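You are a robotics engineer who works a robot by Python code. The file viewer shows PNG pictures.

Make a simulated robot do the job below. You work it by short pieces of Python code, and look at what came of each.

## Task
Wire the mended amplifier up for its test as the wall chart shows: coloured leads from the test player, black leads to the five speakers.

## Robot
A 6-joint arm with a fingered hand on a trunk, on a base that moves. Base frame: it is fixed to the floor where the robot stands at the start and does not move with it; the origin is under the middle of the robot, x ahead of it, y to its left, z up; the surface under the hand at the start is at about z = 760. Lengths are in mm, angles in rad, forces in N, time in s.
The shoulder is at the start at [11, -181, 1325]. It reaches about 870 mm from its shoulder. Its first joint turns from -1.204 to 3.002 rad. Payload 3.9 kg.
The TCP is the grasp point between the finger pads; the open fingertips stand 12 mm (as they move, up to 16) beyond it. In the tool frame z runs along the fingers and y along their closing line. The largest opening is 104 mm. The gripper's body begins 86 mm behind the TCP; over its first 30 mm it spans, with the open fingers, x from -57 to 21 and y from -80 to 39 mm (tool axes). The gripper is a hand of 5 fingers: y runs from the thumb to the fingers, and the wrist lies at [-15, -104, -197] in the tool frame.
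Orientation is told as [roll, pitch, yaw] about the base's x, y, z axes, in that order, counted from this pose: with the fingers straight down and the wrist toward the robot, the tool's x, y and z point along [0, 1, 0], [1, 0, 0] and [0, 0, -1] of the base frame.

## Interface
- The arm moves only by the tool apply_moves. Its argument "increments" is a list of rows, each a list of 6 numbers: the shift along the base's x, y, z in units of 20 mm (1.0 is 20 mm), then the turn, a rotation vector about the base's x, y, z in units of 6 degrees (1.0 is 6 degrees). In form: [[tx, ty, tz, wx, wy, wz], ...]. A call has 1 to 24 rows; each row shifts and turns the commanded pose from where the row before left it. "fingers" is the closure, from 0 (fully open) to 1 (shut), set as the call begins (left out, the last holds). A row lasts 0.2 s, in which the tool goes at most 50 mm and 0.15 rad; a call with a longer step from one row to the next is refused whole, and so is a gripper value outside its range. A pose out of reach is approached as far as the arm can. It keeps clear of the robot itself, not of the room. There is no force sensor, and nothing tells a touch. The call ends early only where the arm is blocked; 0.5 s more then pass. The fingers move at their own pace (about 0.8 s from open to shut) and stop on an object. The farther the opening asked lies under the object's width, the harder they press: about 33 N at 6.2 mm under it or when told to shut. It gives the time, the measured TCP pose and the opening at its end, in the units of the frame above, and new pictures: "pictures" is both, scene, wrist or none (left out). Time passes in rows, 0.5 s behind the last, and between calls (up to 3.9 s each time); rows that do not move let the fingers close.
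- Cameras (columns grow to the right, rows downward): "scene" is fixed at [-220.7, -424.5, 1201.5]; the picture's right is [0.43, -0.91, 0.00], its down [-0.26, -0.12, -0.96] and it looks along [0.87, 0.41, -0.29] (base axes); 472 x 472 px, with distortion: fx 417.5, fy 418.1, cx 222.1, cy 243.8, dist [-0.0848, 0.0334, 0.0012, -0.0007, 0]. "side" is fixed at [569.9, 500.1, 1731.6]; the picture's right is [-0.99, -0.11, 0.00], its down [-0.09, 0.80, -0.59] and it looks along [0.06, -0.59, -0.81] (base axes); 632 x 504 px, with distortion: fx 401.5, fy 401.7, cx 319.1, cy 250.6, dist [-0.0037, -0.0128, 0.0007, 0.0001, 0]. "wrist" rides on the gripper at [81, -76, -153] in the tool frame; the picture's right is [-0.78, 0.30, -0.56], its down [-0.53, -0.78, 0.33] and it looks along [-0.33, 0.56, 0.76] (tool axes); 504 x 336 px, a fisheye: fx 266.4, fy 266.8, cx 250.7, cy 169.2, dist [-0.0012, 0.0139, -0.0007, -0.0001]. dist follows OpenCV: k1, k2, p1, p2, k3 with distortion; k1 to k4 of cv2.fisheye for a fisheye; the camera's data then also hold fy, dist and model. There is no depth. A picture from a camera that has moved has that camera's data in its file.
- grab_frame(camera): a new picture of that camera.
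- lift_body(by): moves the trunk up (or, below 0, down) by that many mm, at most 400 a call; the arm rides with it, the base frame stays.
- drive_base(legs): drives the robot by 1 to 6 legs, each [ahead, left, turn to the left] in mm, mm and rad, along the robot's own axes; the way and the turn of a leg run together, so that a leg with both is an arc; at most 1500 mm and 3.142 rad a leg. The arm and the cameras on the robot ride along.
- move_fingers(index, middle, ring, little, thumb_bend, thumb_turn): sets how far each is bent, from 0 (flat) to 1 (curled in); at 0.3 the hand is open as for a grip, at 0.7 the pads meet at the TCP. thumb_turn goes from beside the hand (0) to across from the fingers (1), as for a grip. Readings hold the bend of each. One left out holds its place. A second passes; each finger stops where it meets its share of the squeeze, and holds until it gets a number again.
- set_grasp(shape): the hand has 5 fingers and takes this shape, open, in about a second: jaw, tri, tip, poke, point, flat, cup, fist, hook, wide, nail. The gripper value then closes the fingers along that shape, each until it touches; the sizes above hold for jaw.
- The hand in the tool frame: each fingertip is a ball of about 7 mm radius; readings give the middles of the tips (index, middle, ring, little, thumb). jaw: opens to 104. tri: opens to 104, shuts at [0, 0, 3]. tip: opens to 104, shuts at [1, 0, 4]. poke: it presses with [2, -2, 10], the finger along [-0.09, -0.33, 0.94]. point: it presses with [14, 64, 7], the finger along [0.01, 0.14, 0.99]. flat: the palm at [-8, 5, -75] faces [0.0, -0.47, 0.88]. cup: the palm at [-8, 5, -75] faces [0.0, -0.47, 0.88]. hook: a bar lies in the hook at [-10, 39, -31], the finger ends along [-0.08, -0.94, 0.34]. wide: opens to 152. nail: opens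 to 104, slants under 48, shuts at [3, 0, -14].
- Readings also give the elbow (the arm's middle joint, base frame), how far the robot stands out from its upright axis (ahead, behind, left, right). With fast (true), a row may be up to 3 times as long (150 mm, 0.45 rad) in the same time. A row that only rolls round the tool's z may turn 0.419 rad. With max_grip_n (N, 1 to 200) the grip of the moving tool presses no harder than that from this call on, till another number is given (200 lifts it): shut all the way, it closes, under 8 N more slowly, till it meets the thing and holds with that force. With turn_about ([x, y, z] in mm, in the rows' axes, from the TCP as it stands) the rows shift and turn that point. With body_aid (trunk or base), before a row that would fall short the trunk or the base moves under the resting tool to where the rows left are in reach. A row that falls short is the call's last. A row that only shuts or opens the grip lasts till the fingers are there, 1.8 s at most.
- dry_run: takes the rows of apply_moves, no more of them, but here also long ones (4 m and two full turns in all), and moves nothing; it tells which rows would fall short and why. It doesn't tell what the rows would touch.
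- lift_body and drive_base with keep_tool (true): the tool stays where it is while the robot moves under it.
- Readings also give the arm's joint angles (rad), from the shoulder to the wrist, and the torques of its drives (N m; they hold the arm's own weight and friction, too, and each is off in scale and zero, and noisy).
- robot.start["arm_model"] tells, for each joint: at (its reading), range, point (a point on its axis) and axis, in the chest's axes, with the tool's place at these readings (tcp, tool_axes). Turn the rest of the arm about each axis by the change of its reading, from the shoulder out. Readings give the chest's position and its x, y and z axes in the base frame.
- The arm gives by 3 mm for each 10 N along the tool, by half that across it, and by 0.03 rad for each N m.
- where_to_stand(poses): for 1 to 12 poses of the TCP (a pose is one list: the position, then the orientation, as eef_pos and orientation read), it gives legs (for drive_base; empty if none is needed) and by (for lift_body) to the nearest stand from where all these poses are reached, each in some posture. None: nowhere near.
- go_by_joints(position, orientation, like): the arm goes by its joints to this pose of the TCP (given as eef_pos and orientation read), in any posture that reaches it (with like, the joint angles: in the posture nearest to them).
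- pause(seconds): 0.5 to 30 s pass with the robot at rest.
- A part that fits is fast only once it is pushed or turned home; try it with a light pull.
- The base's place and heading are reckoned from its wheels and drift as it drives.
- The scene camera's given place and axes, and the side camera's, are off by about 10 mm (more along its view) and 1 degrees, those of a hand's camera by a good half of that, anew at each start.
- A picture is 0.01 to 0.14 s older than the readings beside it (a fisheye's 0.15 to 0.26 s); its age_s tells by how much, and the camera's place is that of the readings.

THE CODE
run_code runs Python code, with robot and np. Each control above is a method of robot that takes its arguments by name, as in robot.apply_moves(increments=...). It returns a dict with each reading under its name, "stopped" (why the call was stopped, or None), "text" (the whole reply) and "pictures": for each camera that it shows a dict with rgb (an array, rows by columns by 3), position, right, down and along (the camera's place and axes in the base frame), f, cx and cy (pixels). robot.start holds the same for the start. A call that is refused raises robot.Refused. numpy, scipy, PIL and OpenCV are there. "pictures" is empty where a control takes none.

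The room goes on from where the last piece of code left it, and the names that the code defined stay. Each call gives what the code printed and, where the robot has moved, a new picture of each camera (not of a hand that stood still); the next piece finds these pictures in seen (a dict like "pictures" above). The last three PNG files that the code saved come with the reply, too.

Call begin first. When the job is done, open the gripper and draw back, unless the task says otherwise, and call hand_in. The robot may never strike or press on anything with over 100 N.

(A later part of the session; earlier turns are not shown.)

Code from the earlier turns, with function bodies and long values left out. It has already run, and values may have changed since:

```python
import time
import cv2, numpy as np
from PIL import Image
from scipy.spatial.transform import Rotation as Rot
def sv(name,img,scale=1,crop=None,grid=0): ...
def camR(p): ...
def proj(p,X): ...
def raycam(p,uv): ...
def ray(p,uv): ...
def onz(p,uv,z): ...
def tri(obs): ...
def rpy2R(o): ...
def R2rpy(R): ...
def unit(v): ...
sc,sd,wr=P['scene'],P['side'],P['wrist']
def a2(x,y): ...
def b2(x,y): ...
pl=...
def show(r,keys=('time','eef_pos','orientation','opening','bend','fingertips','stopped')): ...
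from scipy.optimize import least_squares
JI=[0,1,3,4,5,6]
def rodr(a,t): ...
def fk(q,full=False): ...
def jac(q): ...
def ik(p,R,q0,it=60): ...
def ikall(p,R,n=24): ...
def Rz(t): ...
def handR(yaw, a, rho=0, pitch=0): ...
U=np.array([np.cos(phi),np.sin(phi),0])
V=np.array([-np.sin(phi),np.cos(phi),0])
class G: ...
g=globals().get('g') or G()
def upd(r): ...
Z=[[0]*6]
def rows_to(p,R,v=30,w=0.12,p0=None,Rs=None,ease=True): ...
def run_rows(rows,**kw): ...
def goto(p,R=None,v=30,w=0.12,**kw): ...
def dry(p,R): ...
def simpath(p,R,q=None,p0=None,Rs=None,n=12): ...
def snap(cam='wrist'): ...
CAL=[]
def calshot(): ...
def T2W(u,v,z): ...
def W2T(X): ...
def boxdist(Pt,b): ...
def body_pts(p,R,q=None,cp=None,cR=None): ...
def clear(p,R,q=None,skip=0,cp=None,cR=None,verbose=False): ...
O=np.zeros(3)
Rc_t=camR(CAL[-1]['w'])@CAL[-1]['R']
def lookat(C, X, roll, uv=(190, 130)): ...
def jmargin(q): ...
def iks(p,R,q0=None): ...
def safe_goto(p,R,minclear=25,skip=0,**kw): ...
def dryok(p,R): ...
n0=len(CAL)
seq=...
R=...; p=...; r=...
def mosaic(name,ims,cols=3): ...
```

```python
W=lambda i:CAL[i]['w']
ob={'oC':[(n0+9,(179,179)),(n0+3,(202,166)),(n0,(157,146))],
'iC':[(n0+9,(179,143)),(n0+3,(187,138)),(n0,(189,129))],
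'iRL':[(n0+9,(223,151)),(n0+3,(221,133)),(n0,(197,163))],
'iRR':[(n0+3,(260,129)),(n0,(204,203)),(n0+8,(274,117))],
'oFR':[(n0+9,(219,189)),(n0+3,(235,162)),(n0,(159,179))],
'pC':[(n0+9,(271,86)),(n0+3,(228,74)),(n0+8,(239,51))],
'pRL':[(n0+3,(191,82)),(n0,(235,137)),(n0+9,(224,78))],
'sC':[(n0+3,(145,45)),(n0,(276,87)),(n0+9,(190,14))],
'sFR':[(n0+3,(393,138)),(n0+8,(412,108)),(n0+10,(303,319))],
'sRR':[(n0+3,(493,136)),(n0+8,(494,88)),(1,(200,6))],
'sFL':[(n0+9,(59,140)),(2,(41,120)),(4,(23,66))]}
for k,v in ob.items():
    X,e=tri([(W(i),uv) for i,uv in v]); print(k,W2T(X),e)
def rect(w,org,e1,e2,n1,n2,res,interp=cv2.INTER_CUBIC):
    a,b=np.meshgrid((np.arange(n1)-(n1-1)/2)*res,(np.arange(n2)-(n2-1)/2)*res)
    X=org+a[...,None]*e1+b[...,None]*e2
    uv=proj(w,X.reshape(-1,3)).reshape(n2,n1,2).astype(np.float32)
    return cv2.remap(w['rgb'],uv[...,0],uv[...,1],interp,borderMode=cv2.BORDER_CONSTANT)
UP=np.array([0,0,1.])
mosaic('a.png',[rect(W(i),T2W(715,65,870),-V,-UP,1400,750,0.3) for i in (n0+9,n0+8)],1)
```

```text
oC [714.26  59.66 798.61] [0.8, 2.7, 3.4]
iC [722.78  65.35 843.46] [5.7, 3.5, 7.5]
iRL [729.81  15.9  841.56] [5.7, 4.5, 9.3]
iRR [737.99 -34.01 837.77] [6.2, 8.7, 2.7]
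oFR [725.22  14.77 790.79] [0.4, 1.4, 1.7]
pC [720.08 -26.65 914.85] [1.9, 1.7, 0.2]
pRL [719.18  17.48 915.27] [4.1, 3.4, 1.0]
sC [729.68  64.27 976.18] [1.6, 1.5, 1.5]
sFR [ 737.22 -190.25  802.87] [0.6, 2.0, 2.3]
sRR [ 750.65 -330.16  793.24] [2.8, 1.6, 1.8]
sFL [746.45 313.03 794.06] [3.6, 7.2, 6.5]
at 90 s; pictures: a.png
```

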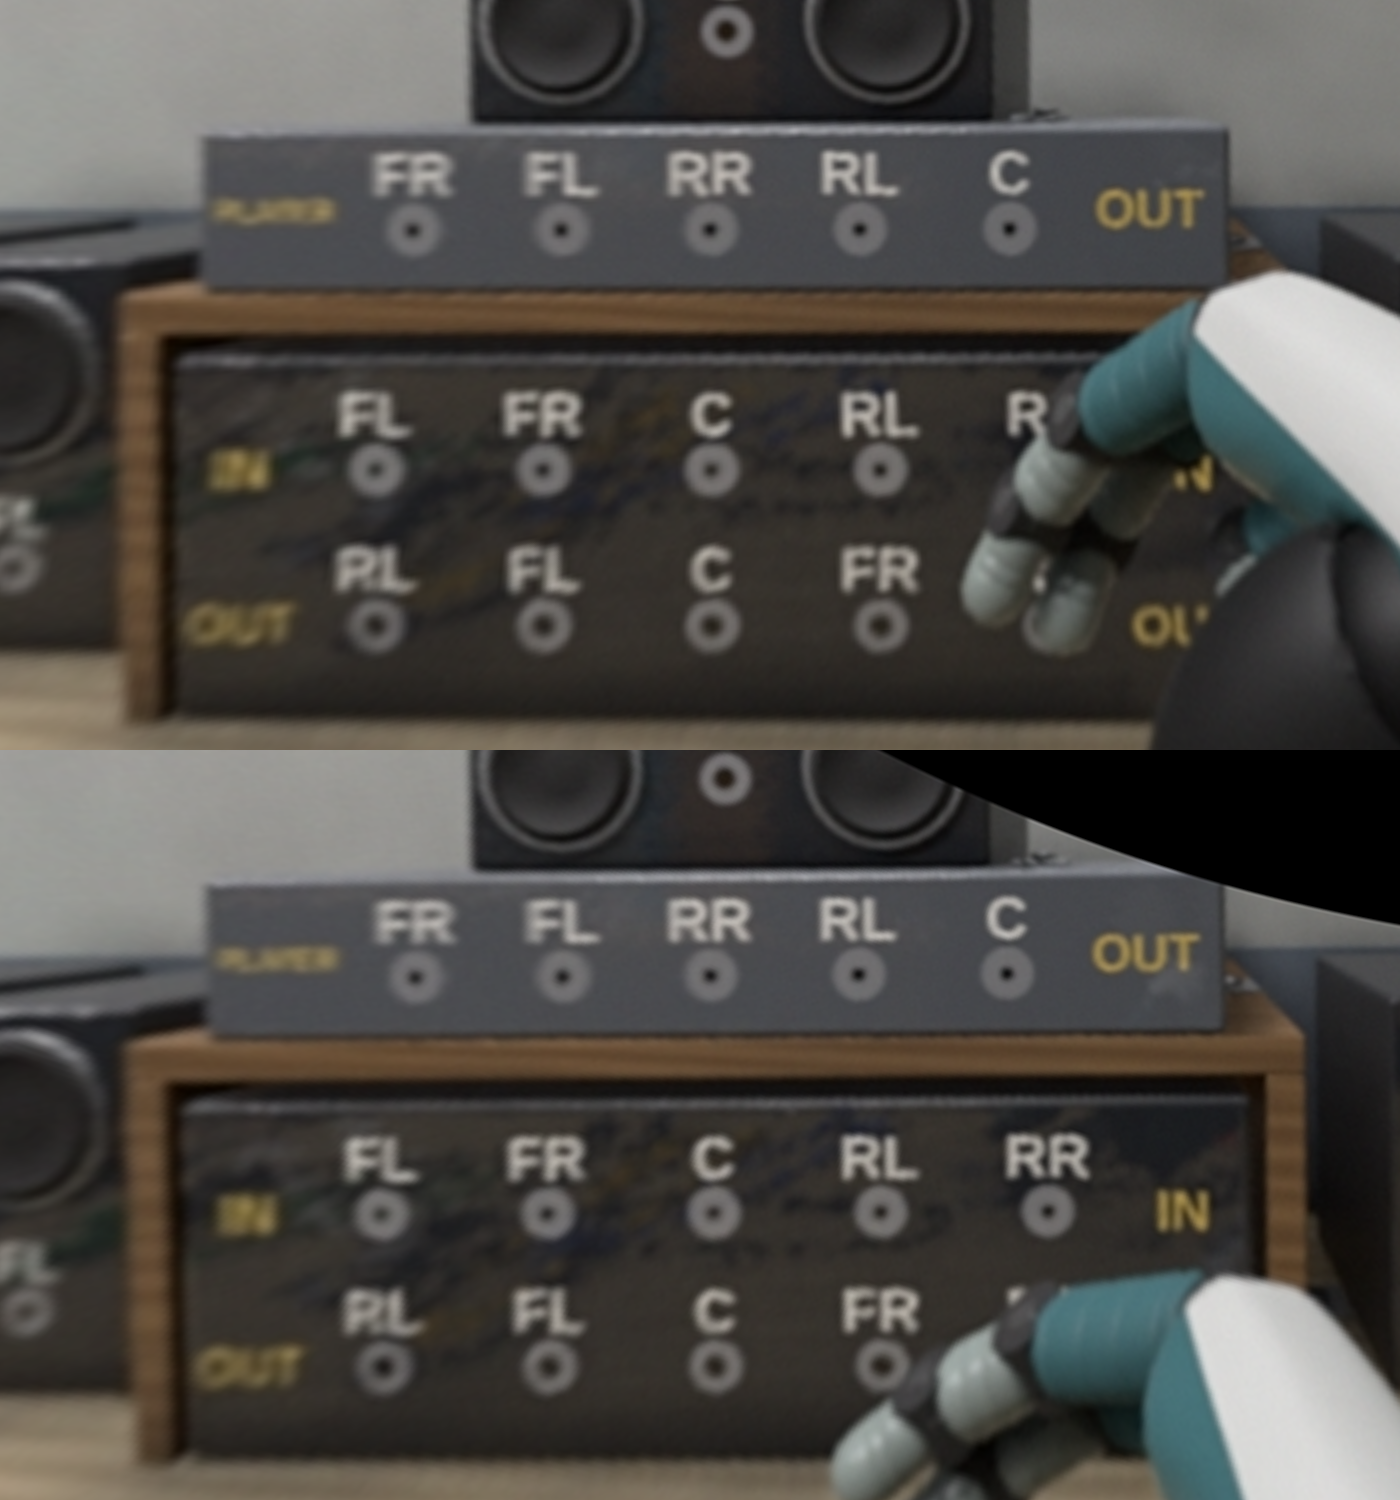

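```python
lib5 = r'''
UP=np.array([0,0,1.])
def rect(w,org,e1,e2,n1,n2,res,interp=cv2.INTER_CUBIC):
    a,b=np.meshgrid((np.arange(n1)-(n1-1)/2)*res,(np.arange(n2)-(n2-1)/2)*res)
    X=org+a[...,None]*e1+b[...,None]*e2
    uv=proj(w,X.reshape(-1,3)).reshape(n2,n1,2).astype(np.float32)
    return cv2.remap(w['rgb'],uv[...,0],uv[...,1],interp,borderMode=cv2.BORDER_CONSTANT)
def mosaic(name,ims,cols=3):
    ims=list(ims)
    while len(ims)%cols: ims.append(np.zeros_like(ims[0]))
    Image.fromarray(np.vstack([np.hstack(ims[i:i+cols]) for i in range(0,len(ims),cols)])).save(name)
def lin(rgb): return ((rgb.astype(np.float32)/255)**2.2).mean(2)
def fitring(w,X,rin,search=8,nrm=None,sig=0.95,mask=None):
    # returns pixel of ring centre, score
    nrm=U if nrm is None else nrm; e1=np.cross(nrm,UP); e2=UP
    H,Wd=w['rgb'].shape[:2]
    if (X-w['position'])@w['along']<10 or (X-w['position'])@nrm<5: return None
    c=proj(w,X)[0]
    if not(4<c[0]<Wd-5 and 4<c[1]<H-5): return None
    ext=proj(w,[X+(search+14)*(a*e1+b*e2) for a in(-1,1) for b in(-1,1)])
    x0,y0=np.maximum(np.floor(ext.min(0)).astype(int)-3,0); x1,y1=np.minimum(np.ceil(ext.max(0)).astype(int)+4,[Wd,H])
    if (x1-x0)*(y1-y0)>20000: return None
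    S=3; xs=(np.arange((x1-x0)*S)+.5)/S-.5+x0; ys=(np.arange((y1-y0)*S)+.5)/S-.5+y0
    uv=np.stack(np.meshgrid(xs,ys),-1); v=ray(w,uv.reshape(-1,2)); t=((X-w['position'])@nrm)/np.maximum(v@nrm,1e-3)
    Pp=w['position']+v*t[:,None]-X; A=(Pp@e1).reshape(uv.shape[:2]).astype(np.float32); B=(Pp@e2).reshape(uv.shape[:2]).astype(np.float32)
    I=w['rgb'][y0:y1,x0:x1].astype(np.float32).mean(2); Ac=A[1::S,1::S];Bc=B[1::S,1::S]
    def comp(d):
        r=np.hypot(A-d[0],B-d[1]); o=np.clip((8-r)/0.5+.5,0,1); h=np.clip((rin-r)/0.5+.5,0,1)
        return [cv2.GaussianBlur(k,(0,0),sig*S)[1::S,1::S] for k in (o,h)]
    def msk(d):
        m=(np.hypot(Ac-d[0],Bc-d[1])<12.5)&(Bc-d[1]<5.5)
        if mask is not None: m&=mask[y0:y1,x0:x1]
        return m
    def res(d,m):
        o,h=comp(d); M=np.stack([np.ones(m.sum()),o[m],h[m]],1); y=I[m]
        co=np.linalg.lstsq(M,y,rcond=None)[0]; return y-M@co,co,y
    best=(-1,None)
    for a in np.arange(-search,search+.1,1.5):
        for b in np.arange(-search,search+.1,1.5):
            m=msk((a,b))
            if m.sum()<25: continue
            e,co,y=res((a,b),m); sc=1-e.var()/(y.var()+1e-6)
            if co[1]>8 and co[2]<-0.4*co[1] and sc>best[0]: best=(sc,np.array([a,b]))
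    if best[1] is None: return None
    d=best[1]
    for k in range(2):
        m=msk(d)
        if m.sum()<25: return None
        d=least_squares(lambda x:res(x-100,m)[0],d+100,diff_step=1e-3).x-100
    e,co,y=res(d,m); sc=1-e.var()/y.var()
    return dict(uv=proj(w,X+d[0]*e1+d[1]*e2)[0],sc=sc,d=d,co=co,n=int(m.sum()))
'''
open('lib5.py','w').write(lib5); exec(lib5)
S0={}
for i,n in enumerate(['FL','FR','C','RL','RR']): S0['i'+n]=(715,61.5+(2-i)*50.2,841.5)
for i,n in enumerate(['RL','FL','C','FR','RR']): S0['o'+n]=(715,61.5+(2-i)*50.2,795)
for i,n in enumerate(['FR','FL','RR','RL','C']): S0['p'+n]=(719,62+(2-i)*45,913)
S0.update(sC=(730,64,976),sFR=(740,-190,798),sRR=(745,-328,797),sFL=(744,314,797),sRL=(744,452,797))
rin=lambda k:2.3 if k[0] in 'ip' else 3.7
t0=time.time();OB=[]
for i,c in enumerate(CAL):
    row=[]
    for k,t in S0.items():
        f=fitring(c['w'],T2W(*t),rin(k),search=7.5)
        if f and f['sc']>0.88: OB.append((i,k,f['uv'],f['sc'])); row.append(k+str(f['d'].round().astype(int)))
    print(i,' '.join(row))
print(time.time()-t0)
```

```text
0 iFL[-2  8] iFR[-1  8] iC[-1  8] iRL[-1  7] iRR[0 7] oRL[-1  8] oFL[-1  8] oC[-1  8] oFR[0 7] oRR[0 7] pFL[-5  5] pRR[-4  5] pC[-3  4] sFR[2 8] sRR[-3  2]
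1 iFL[ 2 14] iFR[ 1 14] iC[ 0 14] iRL[ 0 13] iRR[ 0 13] oRL[ 3 16] oFL[ 2 16] oC[ 1 16] oFR[ 1 15] oRR[ 0 14] pFR[-3  8] pFL[-4  8] pRR[-3  8] pRL[-3  8] pC[-3  7] sC[-3  4] sFR[-1 16] sRR[-6  8]
2 iFL[-4  8] iFR[-4  8] iC[-4  7] iRL[-4  7] oRL[-4  8] oFL[-4  8] oC[-4  8] oFR[-4  7] pFR[-5  5] pFL[-5  5] pRR[-5  4] pRL[-4  4] pC[-4  4] sC[-3  2] sFL[-1  7]
3 iFL[-3  6] iFR[-3  6] iC[-3  6] iRL[-2  6] oRL[-3  6] oFL[-3  6] oC[-3  6] oFR[-2  5] oRR[-2  5] pFR[-4  4] pFL[-4  4] pRR[-4  4] pRL[-3  4] sC[-2  2] sRR[-3  2] sFL[-1  5] sRL[9 5]
4 iFL[-7  3] iFR[-7  3] iC[-6  3] iRL[-6  3] oRL[-7  3] oFL[-7  3] oC[-6  3] oFR[-6  3] oRR[-5  3] pFR[-7  2] pFL[-7  2] pRR[-6  2] pRL[-5  3] pC[-5  3] sC[-4  1] sFL[-5  1]
5 iFL[-4  4] iFR[-4  4] iC[-4  3] iRL[-3  3] oRL[-4  3] oFL[-4  3] oC[-4  3] oFR[-3  3] oRR[-3  3] pFR[-5  3] pFL[-4  3] pRR[-4  3] pRL[-3  3] pC[-3  3] sC[-2  1] sFL[-2  2]
6 iFL[-1  5] iFR[-1  4] iC[-1  4] iRL[-1  4] iRR[-1  4] oRL[-1  5] oFL[-1  4] oC[-1  4] oFR[-1  4] oRR[-1  4] pFR[-3  3] pFL[-3  3] pRR[-3  3] pRL[-3  3] sC[-2  1] sFR[-2  4] sFL[2 3]
7 iFL[-1  9] iFR[-1  9] iC[-1  9] iRL[-1  8] iRR[0 8] oRL[-1  9] oFL[-1  9] oC[-1  8] oFR[-1  8] oRR[0 8] pFR[-3  6] pFL[-3  5] pRR[-3  5] pRL[-2  5] pC[-2  5] sC[-1  3] sRR[-4  4] sFL[1 8] sRL[11  8]
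8 iFL[-3  8] iFR[-2  8] iC[-2  7] iRL[-2  7] iRR[-1  7] oRL[-2  8] oFL[-2  8] oC[-2  7] oFR[-2  7] oRR[-1  7] pFR[-4  4] pFL[-4  4] pRR[-4  4] pRL[-3  4] pC[-3  4] sC[-2  2] sRR[-5  3] sFL[0 6] sRL[9 7]
9 iFL[4 4] iFR[3 4] iC[4 4] iRL[3 4] iRR[4 4] oRL[4 4] oFL[4 4] oC[4 4] oFR[4 4] oRR[4 4] pFR[0 2] pFL[0 3] pRR[0 3] pRL[0 3] pC[0 3] sC[1 1] sFL[7 2]
10 iFL[2 3] iFR[2 3] iC[2 3] iRL[2 3] iRR[2 3] oRL[2 3] oFL[2 3] oC[2 3] oFR[2 3] oRR[2 3] pFR[-2  2] pFL[-2  2] pRR[-1  2] pRL[-1  2] pC[-1  2] sC[0 0] sFR[3 3] sFL[5 2]
11 iFL[1 2] iFR[1 2] iC[2 2] iRL[2 2] oRL[1 2] oFL[2 2] oC[2 2] oFR[2 2] oRR[3 2] pFR[-3  1] pFL[-3  1] pRR[-2  1] pRL[-1  2] pC[-1  2] sC[-1  0] sFL[4 1]
12 iFL[2 5] iFR[2 4] iC[2 4] iRL[2 4] iRR[2 4] oRL[2 5] oFL[2 5] oC[2 5] oFR[2 4] pFR[-2  3] pFL[-3  3] pRR[-2  3] pRL[-2  3] pC[-2  3] sC[-2  1] sRR[-2  1] sFL[6 4]
13 iFL[5 5] iFR[4 4] iC[4 4] iRL[3 3] iRR[3 3] oRL[5 5] oFL[5 4] oC[4 4] oFR[4 4] oRR[4 3] pFR[0 2] pFL[0 2] pRR[0 2] pRL[0 2] pC[0 2] sC[0 0] sFR[4 3] sFL[10  4]
14 iFL[2 5] iFR[1 4] iC[1 4] iRL[1 3] iRR[1 3] oRL[2 5] oFL[2 4] oC[2 4] oFR[1 4] oRR[1 3] pFR[-3  2] pFL[-3  2] pRR[-3  2] pRL[-3  2] pC[-2  2] sC[-2  1] sFL[8 5]
15 iFL[2 3] iFR[1 2] iC[1 2] iRL[1 1] iRR[1 1] oRL[2 2] oFL[2 2] oC[1 2] oFR[1 1] oRR[2 1] pFR[-3  1] pFL[-3  1] pRR[-3  1] pRL[-3  1] pC[-2  1] sC[-2 -1] sFL[7 2]
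16 iFL[1 2] iFR[1 2] iC[0 2] iRL[1 2] iRR[1 1] oRL[1 2] oFL[1 2] oC[1 2] oFR[1 2] oRR[1 1] pFR[-3  1] pFL[-3  1] pRR[-3  1] pRL[-2  1] pC[-2  1] sC[-2 -1] sFR[1 1] sRR[-1 -2] sFL[5 1]
17 iFL[2 2] iFR[1 2] iC[1 2] iRL[1 2] iRR[1 3] oRL[2 2] oFL[2 3] oC[1 3] pFR[-2  1] pFL[-2  1] pRR[-2  1] pRL[-2  2] pC[-1  2] sC[-1 -1] sFR[-1  3] sRR[-4  2] sFL[6 0]
18 iFL[0 0] iFR[0 0] iC[0 0] iRL[0 0] oRL[0 0] oFL[0 0] oC[0 0] oFR[1 0] pFR[-3  0] pFL[-2  0] pRR[-2  0] pRL[-1  0] pC[-1  0] sC[-1 -1] sFL[ 2 -2]
19 iFL[-1  2] iFR[-1  2] iC[0 2] iRL[0 2] iRR[1 2] oRL[-1  1] oFL[-1  1] oC[0 1] oFR[0 1] oRR[1 1] pFR[-3  2] pFL[-3  2] pRR[-2  2] pRL[-2  2] sC[-1  0] sFR[1 1] sFL[1 0] sRL[10 -1]
71.42493987083435
at 90 s; pictures: none, as the robot has not moved
```

```python
keys=list(S0); KI={k:i for i,k in enumerate(keys)}
obi=np.array([o[0] for o in OB]);obk=np.array([KI[o[1]] for o in OB]);obuv=np.array([o[2] for o in OB])
W0=dict(CAL[0]['w']); W0.update(position=np.zeros(3),right=np.array([1.,0,0]),down=np.array([0,1.,0]),along=np.array([0,0,1.]))
def orth(M): u,s,vt=np.linalg.svd(M); return u@vt
def BA(src,sp,sr,intr=False):
    N=len(CAL)
    if src=='cam': base=[(c['w']['position'],orth(camR(c['w']).T)) for c in CAL]; t0=np.zeros(3);Rm0=np.eye(3)
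    elif src=='eef': base=[(c['p'],c['R']) for c in CAL]; t0=np.array([81,-76,-151.5]);Rm0=orth(Rc_t.T)
    else:
        base=[]
        for c in CAL: pf,Rf=fk(c['q']); base.append((c['cR']@pf+c['cp'],orth(c['cR'])@Rf))
        t0=np.array([81,-76,-151.5]);Rm0=orth(Rc_t.T)
    X0=np.array([T2W(*S0[k]) for k in keys])
    def unpack(x): return X0+x[:60].reshape(-1,3),t0+x[60:63],Rot.from_rotvec(x[63:66]/1000).as_matrix()@Rm0,x[66:66+6*N].reshape(N,6),x[-3:]
    def f(x):
        X,t,Rm,D,K=unpack(x); out=[]
        w=dict(W0); w['f']=W0['f']*(1+K[0]/1000);w['fy']=W0['fy']*(1+K[0]/1000);w['cx']=W0['cx']+K[1];w['cy']=W0['cy']+K[2]
        dR=Rot.from_rotvec(D[:,3:]/1000).as_matrix()
        for i in range(N):
            m=obi==i; Rb=dR[i]@base[i][1]; pc=base[i][0]+D[i,:3]+Rb@t; Rc=Rb@Rm
            out.append(((proj(w,(X[obk[m]]-pc)@Rc)-obuv[m])/0.1).ravel())
        return np.r_[np.concatenate(out),(D[:,:3]/sp).ravel(),(D[:,3:]/sr).ravel(),K/(10 if intr else 1e-3),x[:60]/50]
    s=least_squares(f,np.zeros(69+6*N),loss='soft_l1',f_scale=2.0)
    X,t,Rm,D,K=unpack(s.x); e=f(s.x)[:2*len(OB)]*0.1
    print(src,'cost',round(s.cost,1),'px rms',e.std().round(3),'med',np.median(abs(e)).round(3),'D std',D.std(0),'t',t,'rot',s.x[63:66],'K',K)
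    return X,t,Rm,D,K,e
RES={}
for src in ('cam','eef','fk'): RES[src]=BA(src,0.5,2.0)
_=BA('cam',0.5,2.0,True)
for k,x in zip(keys,W2T(RES['cam'][0])): print(k,x,W2T(RES['eef'][0])[KI[k]])
```

```text
cam cost 110.3 px rms 0.047 med 0.029 D std [0.58 0.62 0.36 1.69 1.28 0.72] t [-3.2  -1.33  3.47] rot [-3.02  5.51  6.82] K [0. 0. 0.]
eef cost 114.0 px rms 0.047 med 0.028 D std [0.66 0.58 0.41 1.51 1.26 1.05] t [  83.34  -75.15 -148.76] rot [-5.03 -2.57  8.63] K [-0.  0.  0.]
fk cost 122.7 px rms 0.046 med 0.028 D std [0.68 0.55 0.71 1.58 1.14 0.58] t [  83.54  -75.32 -149.42] rot [-5.54 -1.67  8.51] K [-0.  0.  0.]
cam cost 108.9 px rms 0.046 med 0.028 D std [0.58 0.62 0.37 1.72 1.24 0.71] t [-3.11 -1.32  3.25] rot [-4.43  6.7   6.21] K [1.73 0.42 0.46]
iFL [725.53 170.87 839.49] [723.93 171.03 840.49]
iFR [724.85 119.1  839.41] [723.29 119.26 840.42]
iC [724.45  67.44 839.15] [722.95  67.6  840.17]
iRL [723.71  15.61 839.21] [722.26  15.76 840.24]
iRR [722.98 -36.2  839.27] [721.59 -36.07 840.3 ]
oRL [725.36 170.84 791.74] [723.75 170.97 792.75]
oFL [725.15 119.33 791.38] [723.59 119.47 792.39]
oC [724.38  67.5  791.49] [722.87  67.63 792.51]
oFR [723.72  15.65 791.42] [722.26  15.77 792.44]
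oRR [723.04 -36.14 791.32] [721.61 -36.03 792.37]
pFR [725.42 159.08 912.97] [723.84 159.29 913.98]
pFL [724.7  113.26 913.03] [723.16 113.47 914.05]
pRR [724.18  67.47 913.03] [722.7   67.67 914.06]
pRL [723.61  21.63 913.03] [722.16  21.81 914.08]
pC [722.99 -24.25 913.05] [721.58 -24.09 914.11]
sC [734.14  67.31 974.75] [732.65  67.54 975.81]
sFR [ 750.52 -192.27  791.69] [ 749.22 -192.21  792.79]
sRR [ 748.92 -327.01  791.72] [ 747.77 -327.04  792.83]
sFL [757.11 324.97 792.06] [755.3  325.01 793.07]
sRL [759.07 458.62 791.57] [757.2  458.6  792.49]
at 90 s; pictures: none, as the robot has not moved
```

```python
SOCK={}
for i,n in enumerate(['FL','FR','C','RL','RR']): SOCK['i'+n]=np.array([0,(2-i)*52,840.])
for i,n in enumerate(['RL','FL','C','FR','RR']): SOCK['o'+n]=np.array([0,(2-i)*52,792.])
for i,n in enumerate(['FR','FL','RR','RL','C']): SOCK['p'+n]=np.array([0,(2-i)*46,914.])
SOCK.update(sC=np.array([10,0,976.]),sFR=np.array([30,-260,792.]),sRR=np.array([30,-396,792.]),sFL=np.array([30,260,792.]),sRL=np.array([30,396,792.]))
def BA2(src,sp,sr):
    N=len(CAL)
    if src=='cam': base=[(c['w']['position'],orth(camR(c['w']).T)) for c in CAL]; t0=np.zeros(3);Rm0=np.eye(3)
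    else: base=[(c['p'],c['R']) for c in CAL]; t0=np.array([81,-76,-151.5]);Rm0=orth(Rc_t.T)
    X0=np.array([SOCK[k] for k in keys]); 
    def unpack(x):
        X=X0.copy(); X[15:]+=x[:15].reshape(5,3); X[10:15]+=x[15:18]; X[5:10,2]+=x[18]; X[10:15,1]*=1+x[19]/100; X[:,:2]*=1+x[24]/1000; X[:,2]=840+(X[:,2]-840)*(1+x[24]/1000)
        return X,X@Rz(np.radians(-19.65+x[20])).T+np.array([704.,-172,0])+x[21:24],t0+x[60:63],Rot.from_rotvec(x[63:66]/1000).as_matrix()@Rm0,x[66:66+6*N].reshape(N,6)
    def f(x):
        _,X,t,Rm,D=unpack(x); out=[]
        dR=Rot.from_rotvec(D[:,3:]/1000).as_matrix()
        for i in range(N):
            m=obi==i; Rb=dR[i]@base[i][1]; pc=base[i][0]+D[i,:3]+Rb@t; Rc=Rb@Rm
            out.append(((proj(W0,(X[obk[m]]-pc)@Rc)-obuv[m])/0.06).ravel())
        return np.r_[np.concatenate(out),(D[:,:3]/sp).ravel(),(D[:,3:]/sr).ravel(),x[:60]/50,x[24]*SCW]
    s=least_squares(f,np.zeros(66+6*N),loss='soft_l1',f_scale=2.0)
    XT,X,t,Rm,D=unpack(s.x); e=f(s.x)[:2*len(OB)]*0.06
    print(src,'cost',round(s.cost,1),'px rms',e.std().round(3),'D std',D.std(0),'t',t,'rot',s.x[63:66],'\n',s.x[:25])
    return XT,s.x,t,Rm,D
SCW=0.01; a=BA2('eef',0.7,1.8)
SCW=100; rc=BA2('cam',0.7,1.8); re=BA2('eef',0.7,1.8)
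print(np.c_[rc[4],re[4]])
```

```text
eef cost 270.6 px rms 0.054 D std [0.71 0.6  0.44 1.59 1.27 1.06] t [  83.33  -75.17 -148.56] rot [-5.71 -2.44  8.66] 
 [-0.26  0.02 -0.03 -0.34 -0.25  0.36 -0.15  0.51  0.37 -0.32 -0.89  0.48 -0.   -2.53 -0.14 -0.22  0.02  0.01  0.06  0.01 -0.08  1.79  0.56  0.26 -2.94]
cam cost 268.4 px rms 0.054 D std [0.64 0.66 0.43 1.75 1.14 0.8 ] t [-3.03 -1.2   2.64] rot [-2.41  5.7   6.55] 
 [-0.28  0.01 -0.03 -0.34 -0.24  0.36 -0.16  0.55  0.38 -0.3  -0.84  0.46 -0.01 -2.5  -0.13 -0.23  0.01  0.02  0.06  0.   -0.1   3.27  0.05 -0.79 -0.  ]
eef cost 271.2 px rms 0.054 D std [0.75 0.58 0.45 1.59 1.26 1.06] t [  83.39  -75.67 -149.25] rot [-5.71 -2.43  8.69] 
 [-0.27  0.02 -0.03 -0.35 -0.24  0.37 -0.17  0.54  0.38 -0.32 -0.88  0.48 -0.   -2.51 -0.14 -0.22  0.02  0.01  0.06  0.01 -0.08  1.9   0.65  0.13 -0.  ]
[[-0.99 -0.44  0.8  -0.07  0.25 -0.33 -1.39 -0.53  0.07 -0.41 -0.17 -0.1 ]
 [-0.52  0.37  0.09 -0.25  2.64 -1.14  0.54  0.8   0.22  0.32  0.3  -0.22]
 [-0.63 -0.48  0.04 -0.92  0.59 -0.22  0.05  0.14  0.31 -0.47 -1.45 -1.08]
 [ 0.61 -0.19 -0.8   0.17 -0.85  1.23  0.47  0.1  -0.76 -0.43 -1.15 -0.33]
 [-0.33 -0.8  -0.04  0.13 -0.65  0.14  0.31  0.66 -0.66  0.29  0.5  -0.41]
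 [-0.3   1.2  -0.37 -1.55 -1.64  0.6   0.22 -0.23  0.64  0.76 -3.84  1.02]
 [ 0.02 -0.57 -0.01 -0.43 -0.19  0.31  1.04 -0.55 -0.07 -2.83 -0.87  0.58]
 [ 0.52  0.68 -0.21 -0.56  0.87 -0.35  0.11 -0.66  0.09 -0.78  0.76 -0.17]
 [-0.04 -0.1   0.47 -0.83 -0.1  -1.13 -1.1  -1.11  0.54 -0.88  0.94 -0.63]
 [ 0.36  0.88 -0.46 -0.75 -0.59 -0.72 -0.51  0.11  0.64 -2.15  1.36  0.24]
 [ 0.09 -0.12 -0.05 -1.07 -0.79 -0.52 -1.57  1.03  0.19  0.07 -0.67  0.79]
 [ 0.59 -0.11 -0.02  0.63 -1.48 -0.77 -1.34  0.21 -0.17  0.79 -0.62  0.58]
 [-0.3  -1.3  -0.98  1.74  0.09  0.89  0.35 -0.12 -0.06  1.89 -1.18 -0.11]
 [-0.23  0.49  0.23  1.25 -0.06  1.54 -0.18  0.11 -0.22  2.24  0.65 -2.81]
 [-0.12 -0.6   0.16  0.47  0.57 -0.78  0.78  0.78 -0.27  0.94  1.51  1.36]
 [ 0.87 -0.39  0.55  0.53 -2.7  -0.2   0.69 -0.59 -1.04  0.31 -2.06  1.36]
 [-0.04 -0.53  0.02  1.32 -1.    1.2   0.45 -0.31 -0.14 -0.65  0.82  1.79]
 [-1.61  0.52 -0.02  6.43  0.71  0.28 -0.21 -0.02 -0.06  4.58 -0.1   1.39]
 [ 0.74  0.75  0.67 -0.64 -1.84  0.61 -0.3  -0.54  0.63 -1.24 -1.31 -1.27]
 [ 1.02  0.91 -0.15 -2.61  0.33 -0.86  0.51  0.86 -0.04 -1.42 -0.09  0.27]]
at 90 s; pictures: none, as the robot has not moved
```

```python
lib6 = r'''
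def setframe(phi_deg,Ow):
    global U,V,O,PHI
    PHI=phi_deg; a=np.radians(phi_deg); U=np.array([np.cos(a),np.sin(a),0]);V=np.array([-np.sin(a),np.cos(a),0]);O=np.array(Ow,float)
def setcam(w,pc,Rc):
    w=dict(w); w.update(position=np.array(pc),right=Rc[:,0].copy(),down=Rc[:,1].copy(),along=Rc[:,2].copy()); return w
def wcam(w,p,R): return setcam(w,p+R@HT,R@HR)
def look(settle=1):
    if settle: upd(robot.apply_moves(increments=Z*settle))
    w=wcam(snap('wrist'),g.p,g.R); w['p']=g.p.copy(); w['R']=g.R.copy(); w['tips']=np.array(g.r['fingertips']); g.w=w; return w
def toolcam(w): return setcam(w,HT,HR)
def topview(w,c,size=(100,100),res=0.2,z=766,name=None,grid=10):
    n1,n2=int(size[0]/res),int(size[1]/res)
    im=rect(w,T2W(c[0],c[1],z),-V,-U,n1,n2,res).copy()
    if grid:
        for v in range(int(np.ceil((c[1]-size[0]/2)/grid))*grid,int(c[1]+size[0]/2)+1,grid):
            X=int(round((c[1]-v)/res+(n1-1)/2)); cv2.line(im,(X,0),(X,7),(0,0,255),1); cv2.putText(im,str(v),(X-14,20),0,0.4,(0,0,255),1)
        for u in range(int(np.ceil((c[0]-size[1]/2)/grid))*grid,int(c[0]+size[1]/2)+1,grid):
            Y=int(round((c[0]-u)/res+(n2-1)/2)); cv2.line(im,(0,Y),(7,Y),(0,0,255),1); cv2.putText(im,str(u),(9,Y+4),0,0.4,(0,0,255),1)
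    if name: Image.fromarray(im).save(name)
    return im
'''
open('lib6.py','w').write(lib6); exec(lib6)
HT=re[2].copy();HR=re[3].copy()
setframe(-19.73,(705.9,-171.35,0.13))
SOCK.update(sRL=np.array([30,395,792.]))
BOX=dict(table=(-352,190,-1200,450,720,760),table2=(-1300,190,-1200,-478,720,760),amp=(-6,170,-178,178,760,890),player=(0,170,-156,156,885,942),spkC=(10,110,-82,82,940,1012),
 FL=(28,130,220,300,760,892),RL=(28,130,356,436,760,892),FR=(28,130,-300,-220,760,892),RR=(28,130,-436,-356,760,892),wall=(185,300,-1500,1500,0,2500))
CW=[wcam(c['w'],c['p']+D[:3],Rot.from_rotvec(D[3:]/1000).as_matrix()@c['R']) for c,D in zip(CAL,re[4])]
for n,(c,t) in pl.items():
    C=W2T(onz(sd,b2(*c),766)[0]);T=W2T(onz(sd,b2(*t),766)[0]); print(n,C.round(),np.degrees(np.arctan2(*(T-C)[1::-1])).round())
mosaic('a.png',[topview(CW[i],(-160,-150),(180,120),0.25,grid=20) for i in (9,10,14,15)],2)
```

```text
k1 [-146. -219.  766.] 48.0
k2 [-178. -193.  766.] 42.0
k3 [-174. -100.  766.] 75.0
k4 [-214.  -90.  766.] 77.0
r1 [-269. -188.  766.] 105.0
r2 [-306. -199.  766.] 103.0
k5 [-99. 180. 766.] 85.0
k6 [-141.  182.  766.] 80.0
b1 [-271.   19.  766.] -151.0
b2 [-292.   50.  766.] -152.0
y1 [-262.   99.  766.] -174.0
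y2 [-257.  137.  766.] -175.0
k7 [-280.  168.  766.] 159.0
k8 [-272.  201.  766.] 156.0
g1 [-68. 356. 766.] 45.0
g2 [-103.  376.  766.] 47.0
k9 [-157.  360.  766.] 74.0
k10 [-202.  363.  766.] 74.0
w1 [-256.  400.  766.] 125.0
w2 [-287.  377.  766.] 121.0
at 90 s; pictures: a.png
```

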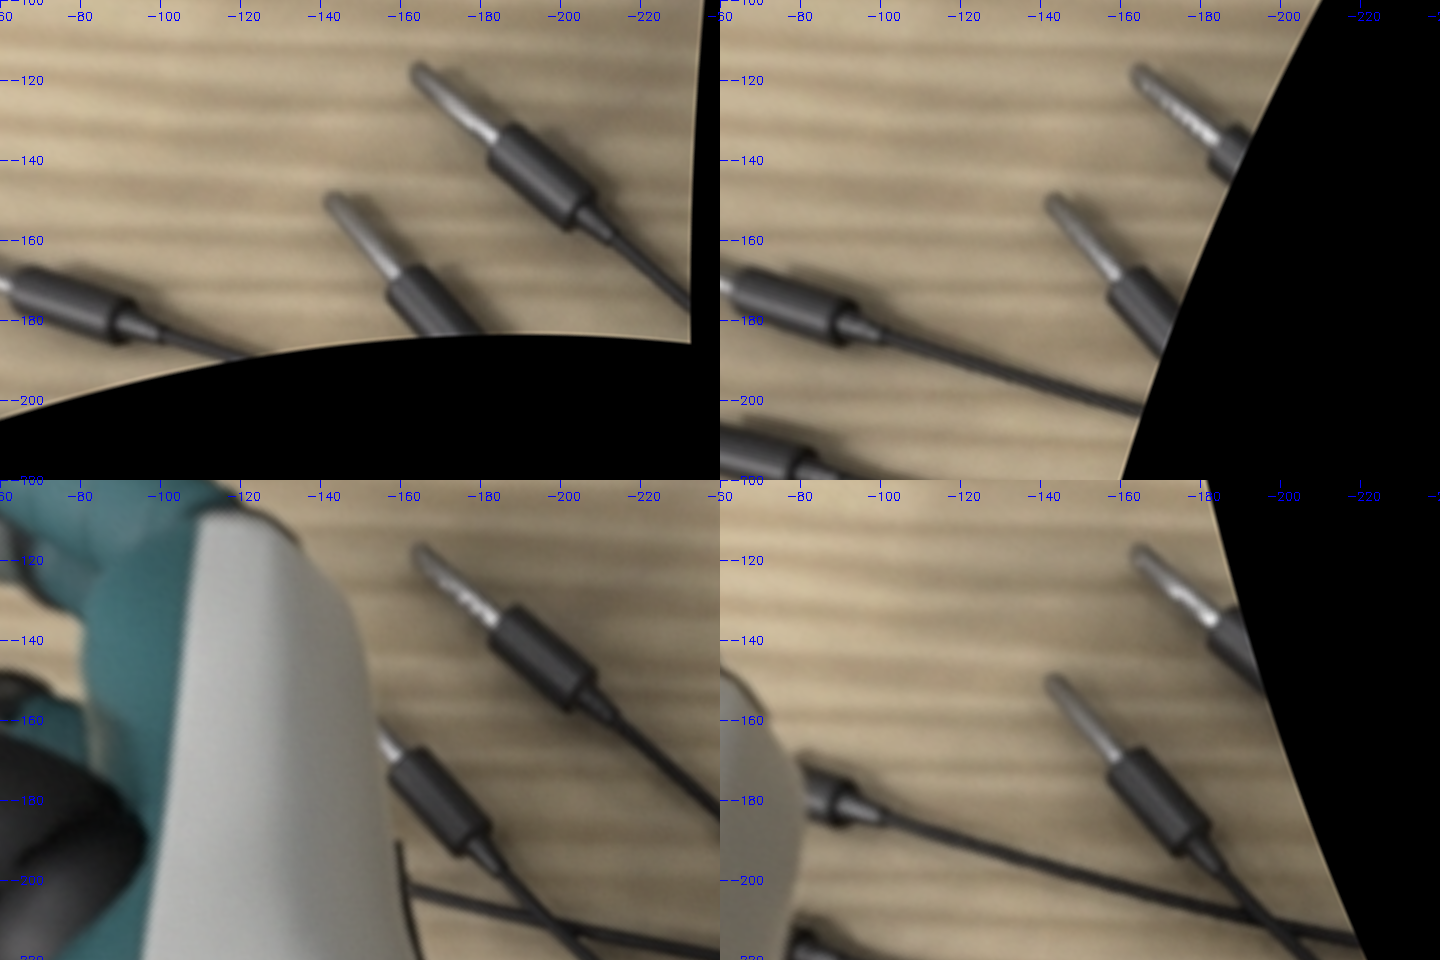

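```python
PIN=np.array([0.5,-0.5,3.5])
def posefor(t,yaw,a,rho=0,pitch=0):
    R=handR(PHI+yaw,a,rho,pitch); return T2W(*t)-R@PIN,R
def chest_at(ub,vb,psi,low=130):
    H=Rz(np.radians(PHI+psi)); s=low/130
    return T2W(ub,vb,0)+H@np.array([-27+20*s,-1,1325-133*s]),H@Rot.from_rotvec([0,0.003+0.067*s,0]).as_matrix()
def elbow_ok(q):
    e=fk(q,True)[2][2]
    return (e[1]<-185) or (e[0]>165 and e[1]<-125) or (e[0]>230 and e[1]>-125 and e[1]<-60)
def solve_branch(p,R,cp,cR,br):
    best=None
    for q7 in (2.2,0.6,-1.2,-2.4):
        q0=np.array([0.5,0.3,0,1.3,0.2,-1.2,q7]) if br<0 else np.array([0.5,0.3,0,1.3,-2.5,1.2,q7])
        q,ok=ik(cR.T@(p-cp),cR.T@R,q0,40)
        if ok and np.sign(q[5])==br: return q
    return None
print(W2T(np.array([-1.8,-1.3,0])))
for low in (130,):
 for rho in (0,20,40):
  print('low',low,'rho',rho)
  for ub in (-724,-660):
   for psi in (0,20,40,60):
    s=''
    for vb in range(-400,301,50):
        cp,cR=chest_at(ub,vb,psi,low); ch='#'
        for z in (792,914):
            p,R=posefor((-15,0,z),0,35,rho); q=solve_branch(p,R,cp,cR,-1)
            if q is None: ch='.';break
            if not elbow_ok(q): ch='e'
            elif q[3]<0.5 or jmargin(q)<0.15: ch='m' if ch=='#' else ch
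        s+=ch
    print(ub,'%3d'%psi,s)
```

```text
[-723.56  -78.84   -0.13]
low 130 rho 0
-724   0 ...........m###
-724  20 .......m#######
-724  40 .....m####mm##.
-724  60 ...mmm.........
-660   0 ............m##
-660  20 .......eme#####
-660  40 ....##mmmmm.m..
-660  60 ..mm...........
low 130 rho 20
-724   0 ..........mm###
-724  20 ......m########
-724  40 ....####mmm#...
-724  60 ..#mmm.........
-660   0 ...........m###
-660  20 .......me######
-660  40 ..m###mmm.m....
-660  60 .mmm...m.......
low 130 rho 40
-724   0 .........m#####
-724  20 ....em#########
-724  40 ..m#######m....
-724  60 .mmmm..........
-660   0 ..........m####
-660  20 ......me#######
-660  40 .m####mmm......
-660  60 .mmmm..........
at 90 s; pictures: none, as the robot has not moved
```

```python
p,R=posefor((-200,-195,960),47.5,35)
for ok,q in simpath(p,R,n=4): print(ok,q[JI])
r=safe_goto(p,R)
r=upd(robot.set_grasp(shape='tip'))
r=upd(robot.apply_moves(increments=Z*3,fingers=0.7))
p,R=posefor((-144,-195,820),47.5,35)
print(clear(*posefor((-144,-195,767.5),47.5,35),skip=2))
r=safe_goto(p,R)
w=look(); print(g.r['text'])
sv('a.png',w['rgb'],3,(60,60,400,336))
topview(w,(-150,-180),(140,120),0.2,name='b.png');
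```

```text
True [ 0.14  0.23  2.04  0.11 -0.89  0.29]
True [ 0.11  0.18  2.17 -0.07 -1.12  0.66]
True [ 0.14  0.14  2.29 -0.18 -1.41  0.95]
True [ 0.2   0.13  2.39 -0.22 -1.73  1.21]
(9.9, 'table', 3)
time: 98.8
eef_pos: [502.0, -307.9, 824.5]
orientation: [0.609, -0.001, -1.085]
opening: 28.8
shape: tip
bend: [0.58, 0.93, 0.95, 0.96, 0.59, 1.0]
fingertips: [[-0.1, 22.3, 4.7], [-9.7, -4.6, -46.9], [-24.9, -6.4, -54.8], [-36.1, -8.0, -62.2], [-0.4, -24.4, 2.8]]
joint angles: [0.068, 0.138, 0.0, 1.983, -0.244, -1.213, 1.342]
joint torques: [8.32, 2.68, 0.7, 8.61, -1.3, 0.67, 0.11]
elbow: [57.9, -223.8, 864.2]
joints allow a turn about the tool's z of: [1.047, -3.665]
trunk travel left (down, up): [-297.0, 160.0]
robot x, y, heading: [-1.8, -1.3, -0.001]
stands out: [525.0, 284.0, 284.0, 378.0]
chest position: [-11.1, -2.8, 1194.4]
chest axes: [[0.9976, 0.0002, -0.0689], [0.0, 1.0, 0.0024], [0.0689, -0.0024, 0.9976]]
at 99 s; pictures: scene, wrist, side, a.png, b.png
```

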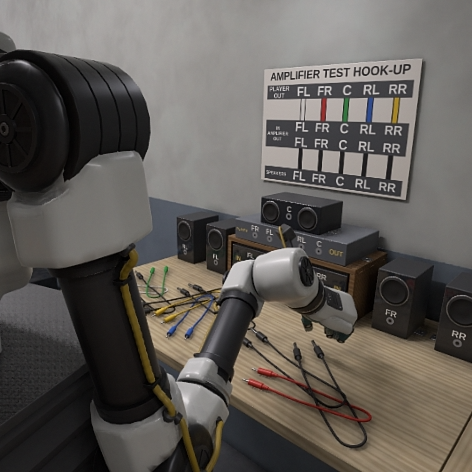

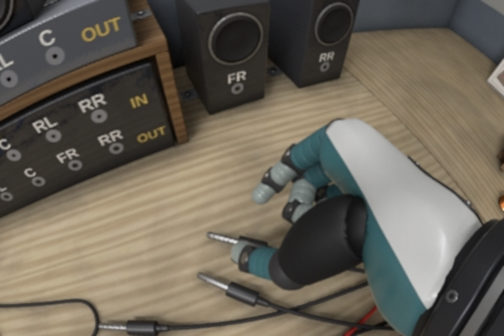

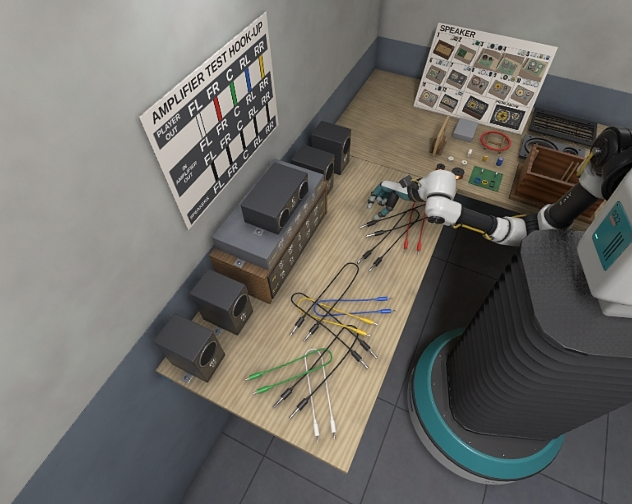

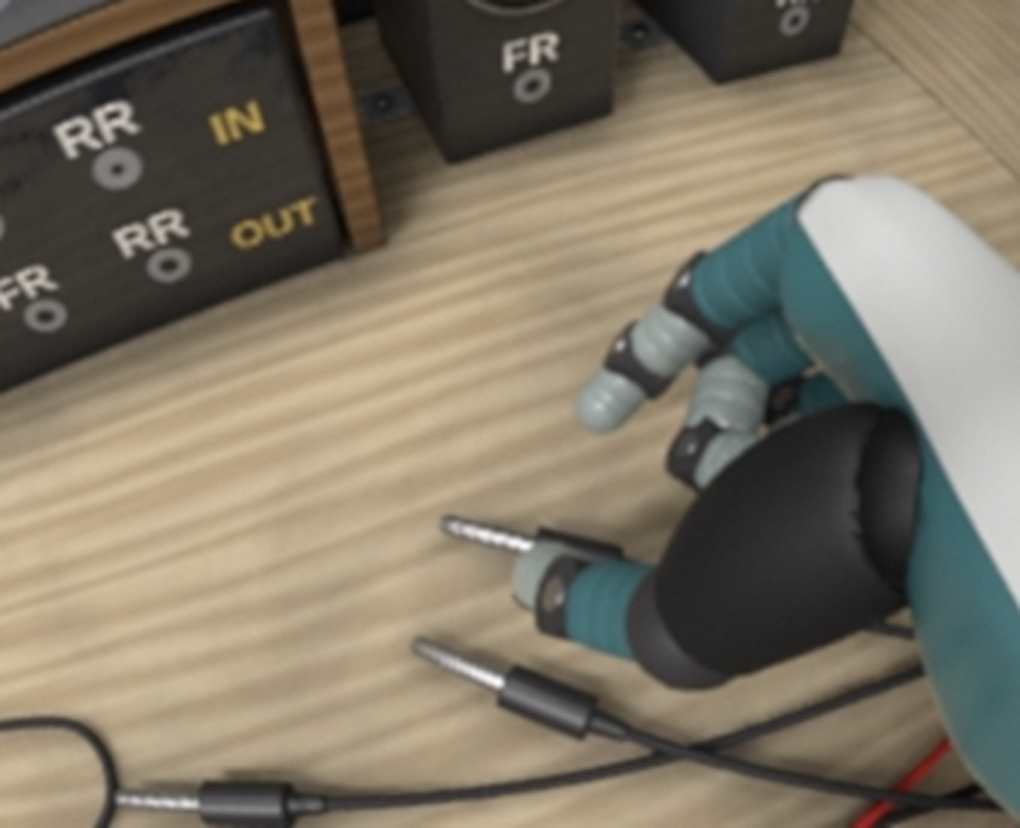

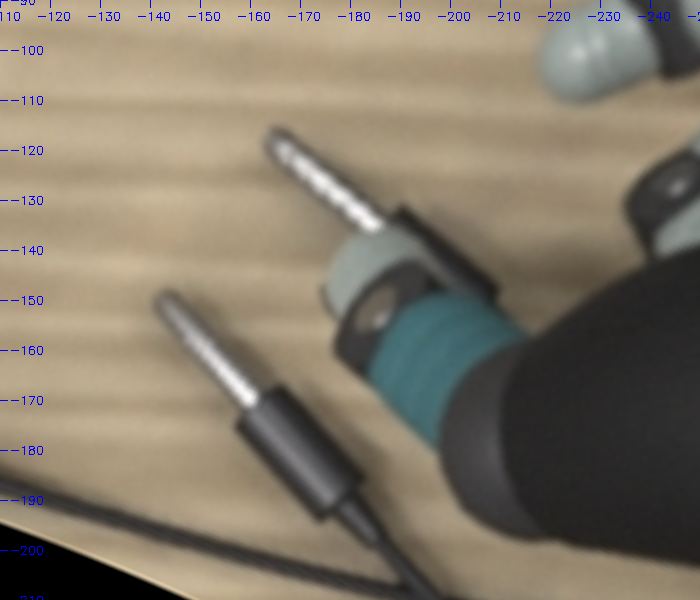

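```python
def pin_T(): return W2T(g.p+g.R@PIN)
def stat(tag=''):
    t=np.array(g.r['fingertips']); print(tag,'pin',pin_T(),'open',g.r['opening'],'idx',t[0],'thb',t[4],'tau',np.array(g.r['joint torques'])[JI])
for z in (790,775,770,768,766.5):
    p,R=posefor((-144.9,-195.4,z),47.8,35); goto(p,R,v=10); stat()
w=look(); stat()
sv('a.png',w['rgb'],5,(170,150,340,300)); w0=w
```

```text
pin [-144.55 -193.54  788.88] open 28.8 idx [-0.1 22.3  4.7] thb [ -0.4 -24.4   2.8] tau [ 8.05  2.18  8.48 -1.39  0.8   0.15]
 pin [-145.79 -196.01  776.18] open 28.8 idx [-0.1 22.3  4.7] thb [ -0.4 -24.4   2.8] tau [ 8.78  2.07  8.45 -1.4   0.74  0.07]
 pin [-144.32 -196.3   769.19] open 28.9 idx [-0.1 22.3  4.7] thb [  1.6 -23.    2.8] tau [ 7.47  2.01  8.42 -1.29  0.67  0.12]
 pin [-145.07 -194.13  769.51] open 33.5 idx [-0.1 22.3  4.7] thb [  0.6 -22.1   1.4] tau [ 7.07  2.46  7.1  -0.87  0.12 -0.01]
 pin [-144.76 -195.93  769.7 ] open 31.3 idx [-0.1 22.8  3.5] thb [  0.7 -23.2   3.1] tau [ 4.91  2.15  4.87 -0.58 -0.08 -0.08]
 pin [-144.63 -195.99  769.7 ] open 31.7 idx [-0.1 22.8  3.5] thb [  0.8 -24.8   3.1] tau [ 5.1   2.02  4.96 -0.64 -0.3  -0.11]
at 104 s; pictures: scene, wrist, side, a.png
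```

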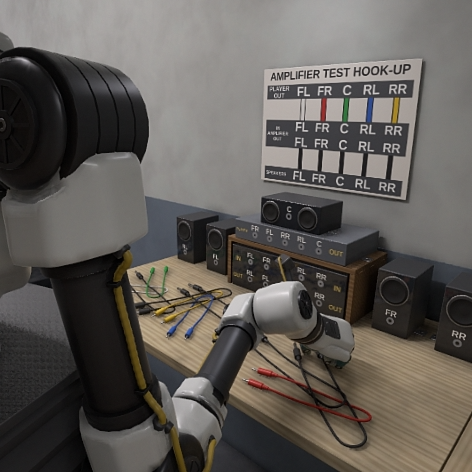

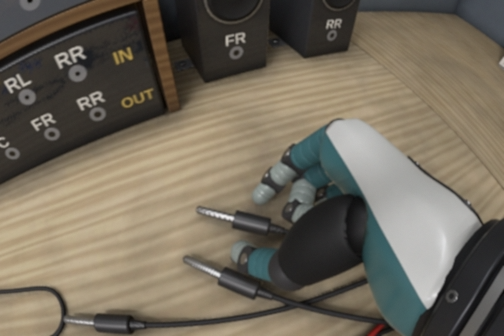

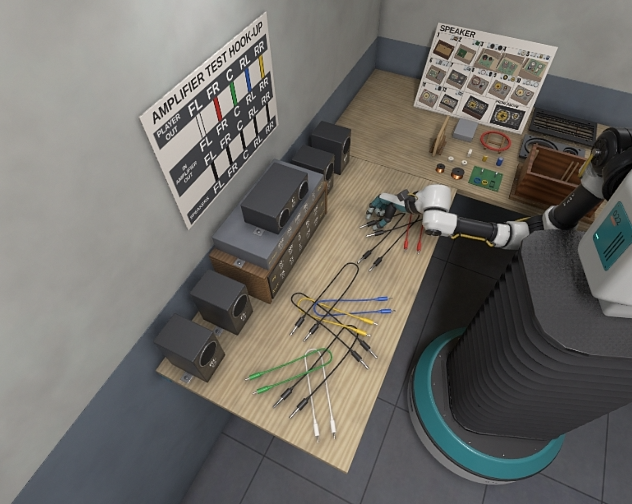

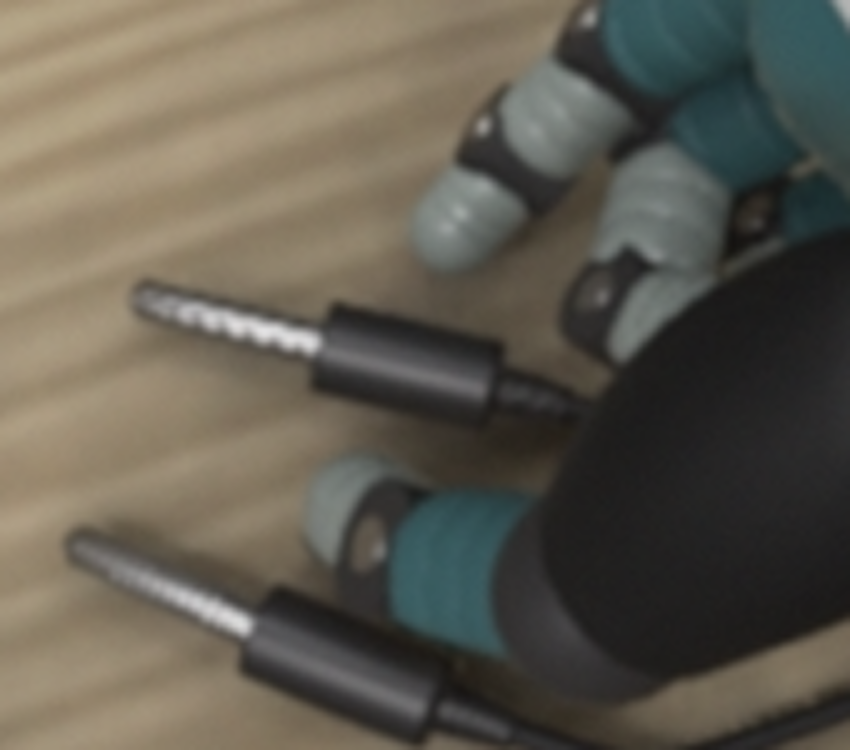

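```python
lib7 = r'''
rin=lambda k:2.3 if k[0] in 'ip' else 3.7
USED=globals().get('USED') or set()
def pnp(w,search=3,sp=0.8,sr=2.0,verbose=True,keys=None,minsc=0.9,mask=None):
    ob=[]
    for k in (keys or SOCK):
        if k in USED: continue
        X=T2W(*SOCK[k])
        if np.linalg.norm(X-w['position'])>520: continue
        f=fitring(w,X,rin(k),search=search,mask=mask)
        if f and f['sc']>minsc: ob.append((k,X,f['uv']))
    if not ob:
        if verbose: print('pnp: no rings')
        w2=dict(w); w2['nr']=0; return w2
    Xs=np.array([o[1] for o in ob]);uv=np.array([o[2] for o in ob])
    def mk(x):
        R=Rot.from_rotvec(x[3:]/1000).as_matrix()@w['R']; p=w['p']+x[:3]; w2=wcam(w,p,R); w2['p']=p;w2['R']=R; return w2
    def f(x): return np.r_[((proj(mk(x),Xs)-uv)/0.08).ravel(),x[:3]/sp,x[3:]/sr]
    s=least_squares(f,np.zeros(6),loss='soft_l1',f_scale=2.0); w2=mk(s.x); e=proj(w2,Xs)-uv
    C=np.linalg.inv(s.jac.T@s.jac); M=np.array([U,V,UP])
    w2['nr']=len(ob); w2['sd']=np.sqrt(np.diag(M@C[:3,:3]@M.T)); w2['ob']=ob; w2['dx']=s.x
    if verbose: print('pnp',[o[0] for o in ob],'rms',e.std().round(2),'max',abs(e).max().round(2),'d(uvz)',M@s.x[:3],'rot',s.x[3:].round(1),'sd',w2['sd'])
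    return w2
def wrench(dtau,pt=None):
    # force at the pinch point that explains a change of the joint torques
    p,R,pts,ax=fk(g.q,True); x=p+R@(PIN if pt is None else pt); J=np.cross(ax,(x-pts)/1000)
    wt=np.array([1/0.6,1/0.4,1/0.25,1/0.1,1/0.1,1/0.06])
    F=np.linalg.lstsq(J*wt[:,None],-np.array(dtau)[JI]*wt,rcond=None)[0]
    return np.array([U,V,UP])@(g.cR@F)
def tau(): return np.array(g.r['joint torques'])
def shift(d,**kw):
    d=d[0]*U+d[1]*V+d[2]*UP; n=kw.pop('n',1)
    return run_rows([list(np.r_[d/20/n,0,0,0])]*n,**kw)
'''
open('lib7.py','w').write(lib7); exec(lib7)
t1=tau()
w2=pnp(w0); print(W2T(w2['p']+w2['R']@PIN))
shift((0,0,2.0)); stat(); print(wrench(t1-tau()))
shift((0,0,1.0)); stat(); print(wrench(t1-tau()))
w=pnp(look()); print(W2T(w['p']+w['R']@PIN))
im=sv(None,w['rgb'],5,(170,150,340,300))
tc=toolcam(w)
for t in (w['tips'][0],w['tips'][4]):
    c=proj(tc,t)[0]; d=np.linalg.norm(t-HT); cv2.circle(im,tuple(((c-[170,150]+.5)*5).astype(int)),int(7/d*266*5),(255,0,0),1)
Image.fromarray(im).save('a.png')
```

```text
pnp ['iRL', 'iRR', 'oC', 'oFR', 'oRR', 'sFR', 'sRR'] rms 0.1 max 0.3 d(uvz) [-0.44 -0.08 -0.12] rot [ 0.4  0.8 -2.6] sd [0.12 0.13 0.24]
[-145.06 -196.07  769.58]
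 pin [-144.42 -195.69  769.9 ] open 31.8 idx [-0.1 22.8  3.5] thb [  0.8 -24.8   3.1] tau [ 5.79  1.85  6.16 -0.99 -0.28 -0.18]
[-3.48 -0.71  3.5 ]
 pin [-144.33 -195.67  769.99] open 31.8 idx [-0.1 22.8  3.5] thb [ -0.2 -24.2   3.5] tau [ 6.53  1.94  6.97 -1.09 -0.08 -0.11]
[-4.04 -0.51  5.29]
pnp ['iRL', 'iRR', 'oC', 'oFR', 'oRR', 'sFR', 'sRR'] rms 0.1 max 0.32 d(uvz) [-0.6  -0.08  0.19] rot [ 1.1  0.3 -2.3] sd [0.12 0.13 0.24]
[-144.64 -195.65  770.09]
at 105 s; pictures: scene, wrist, side, a.png
```

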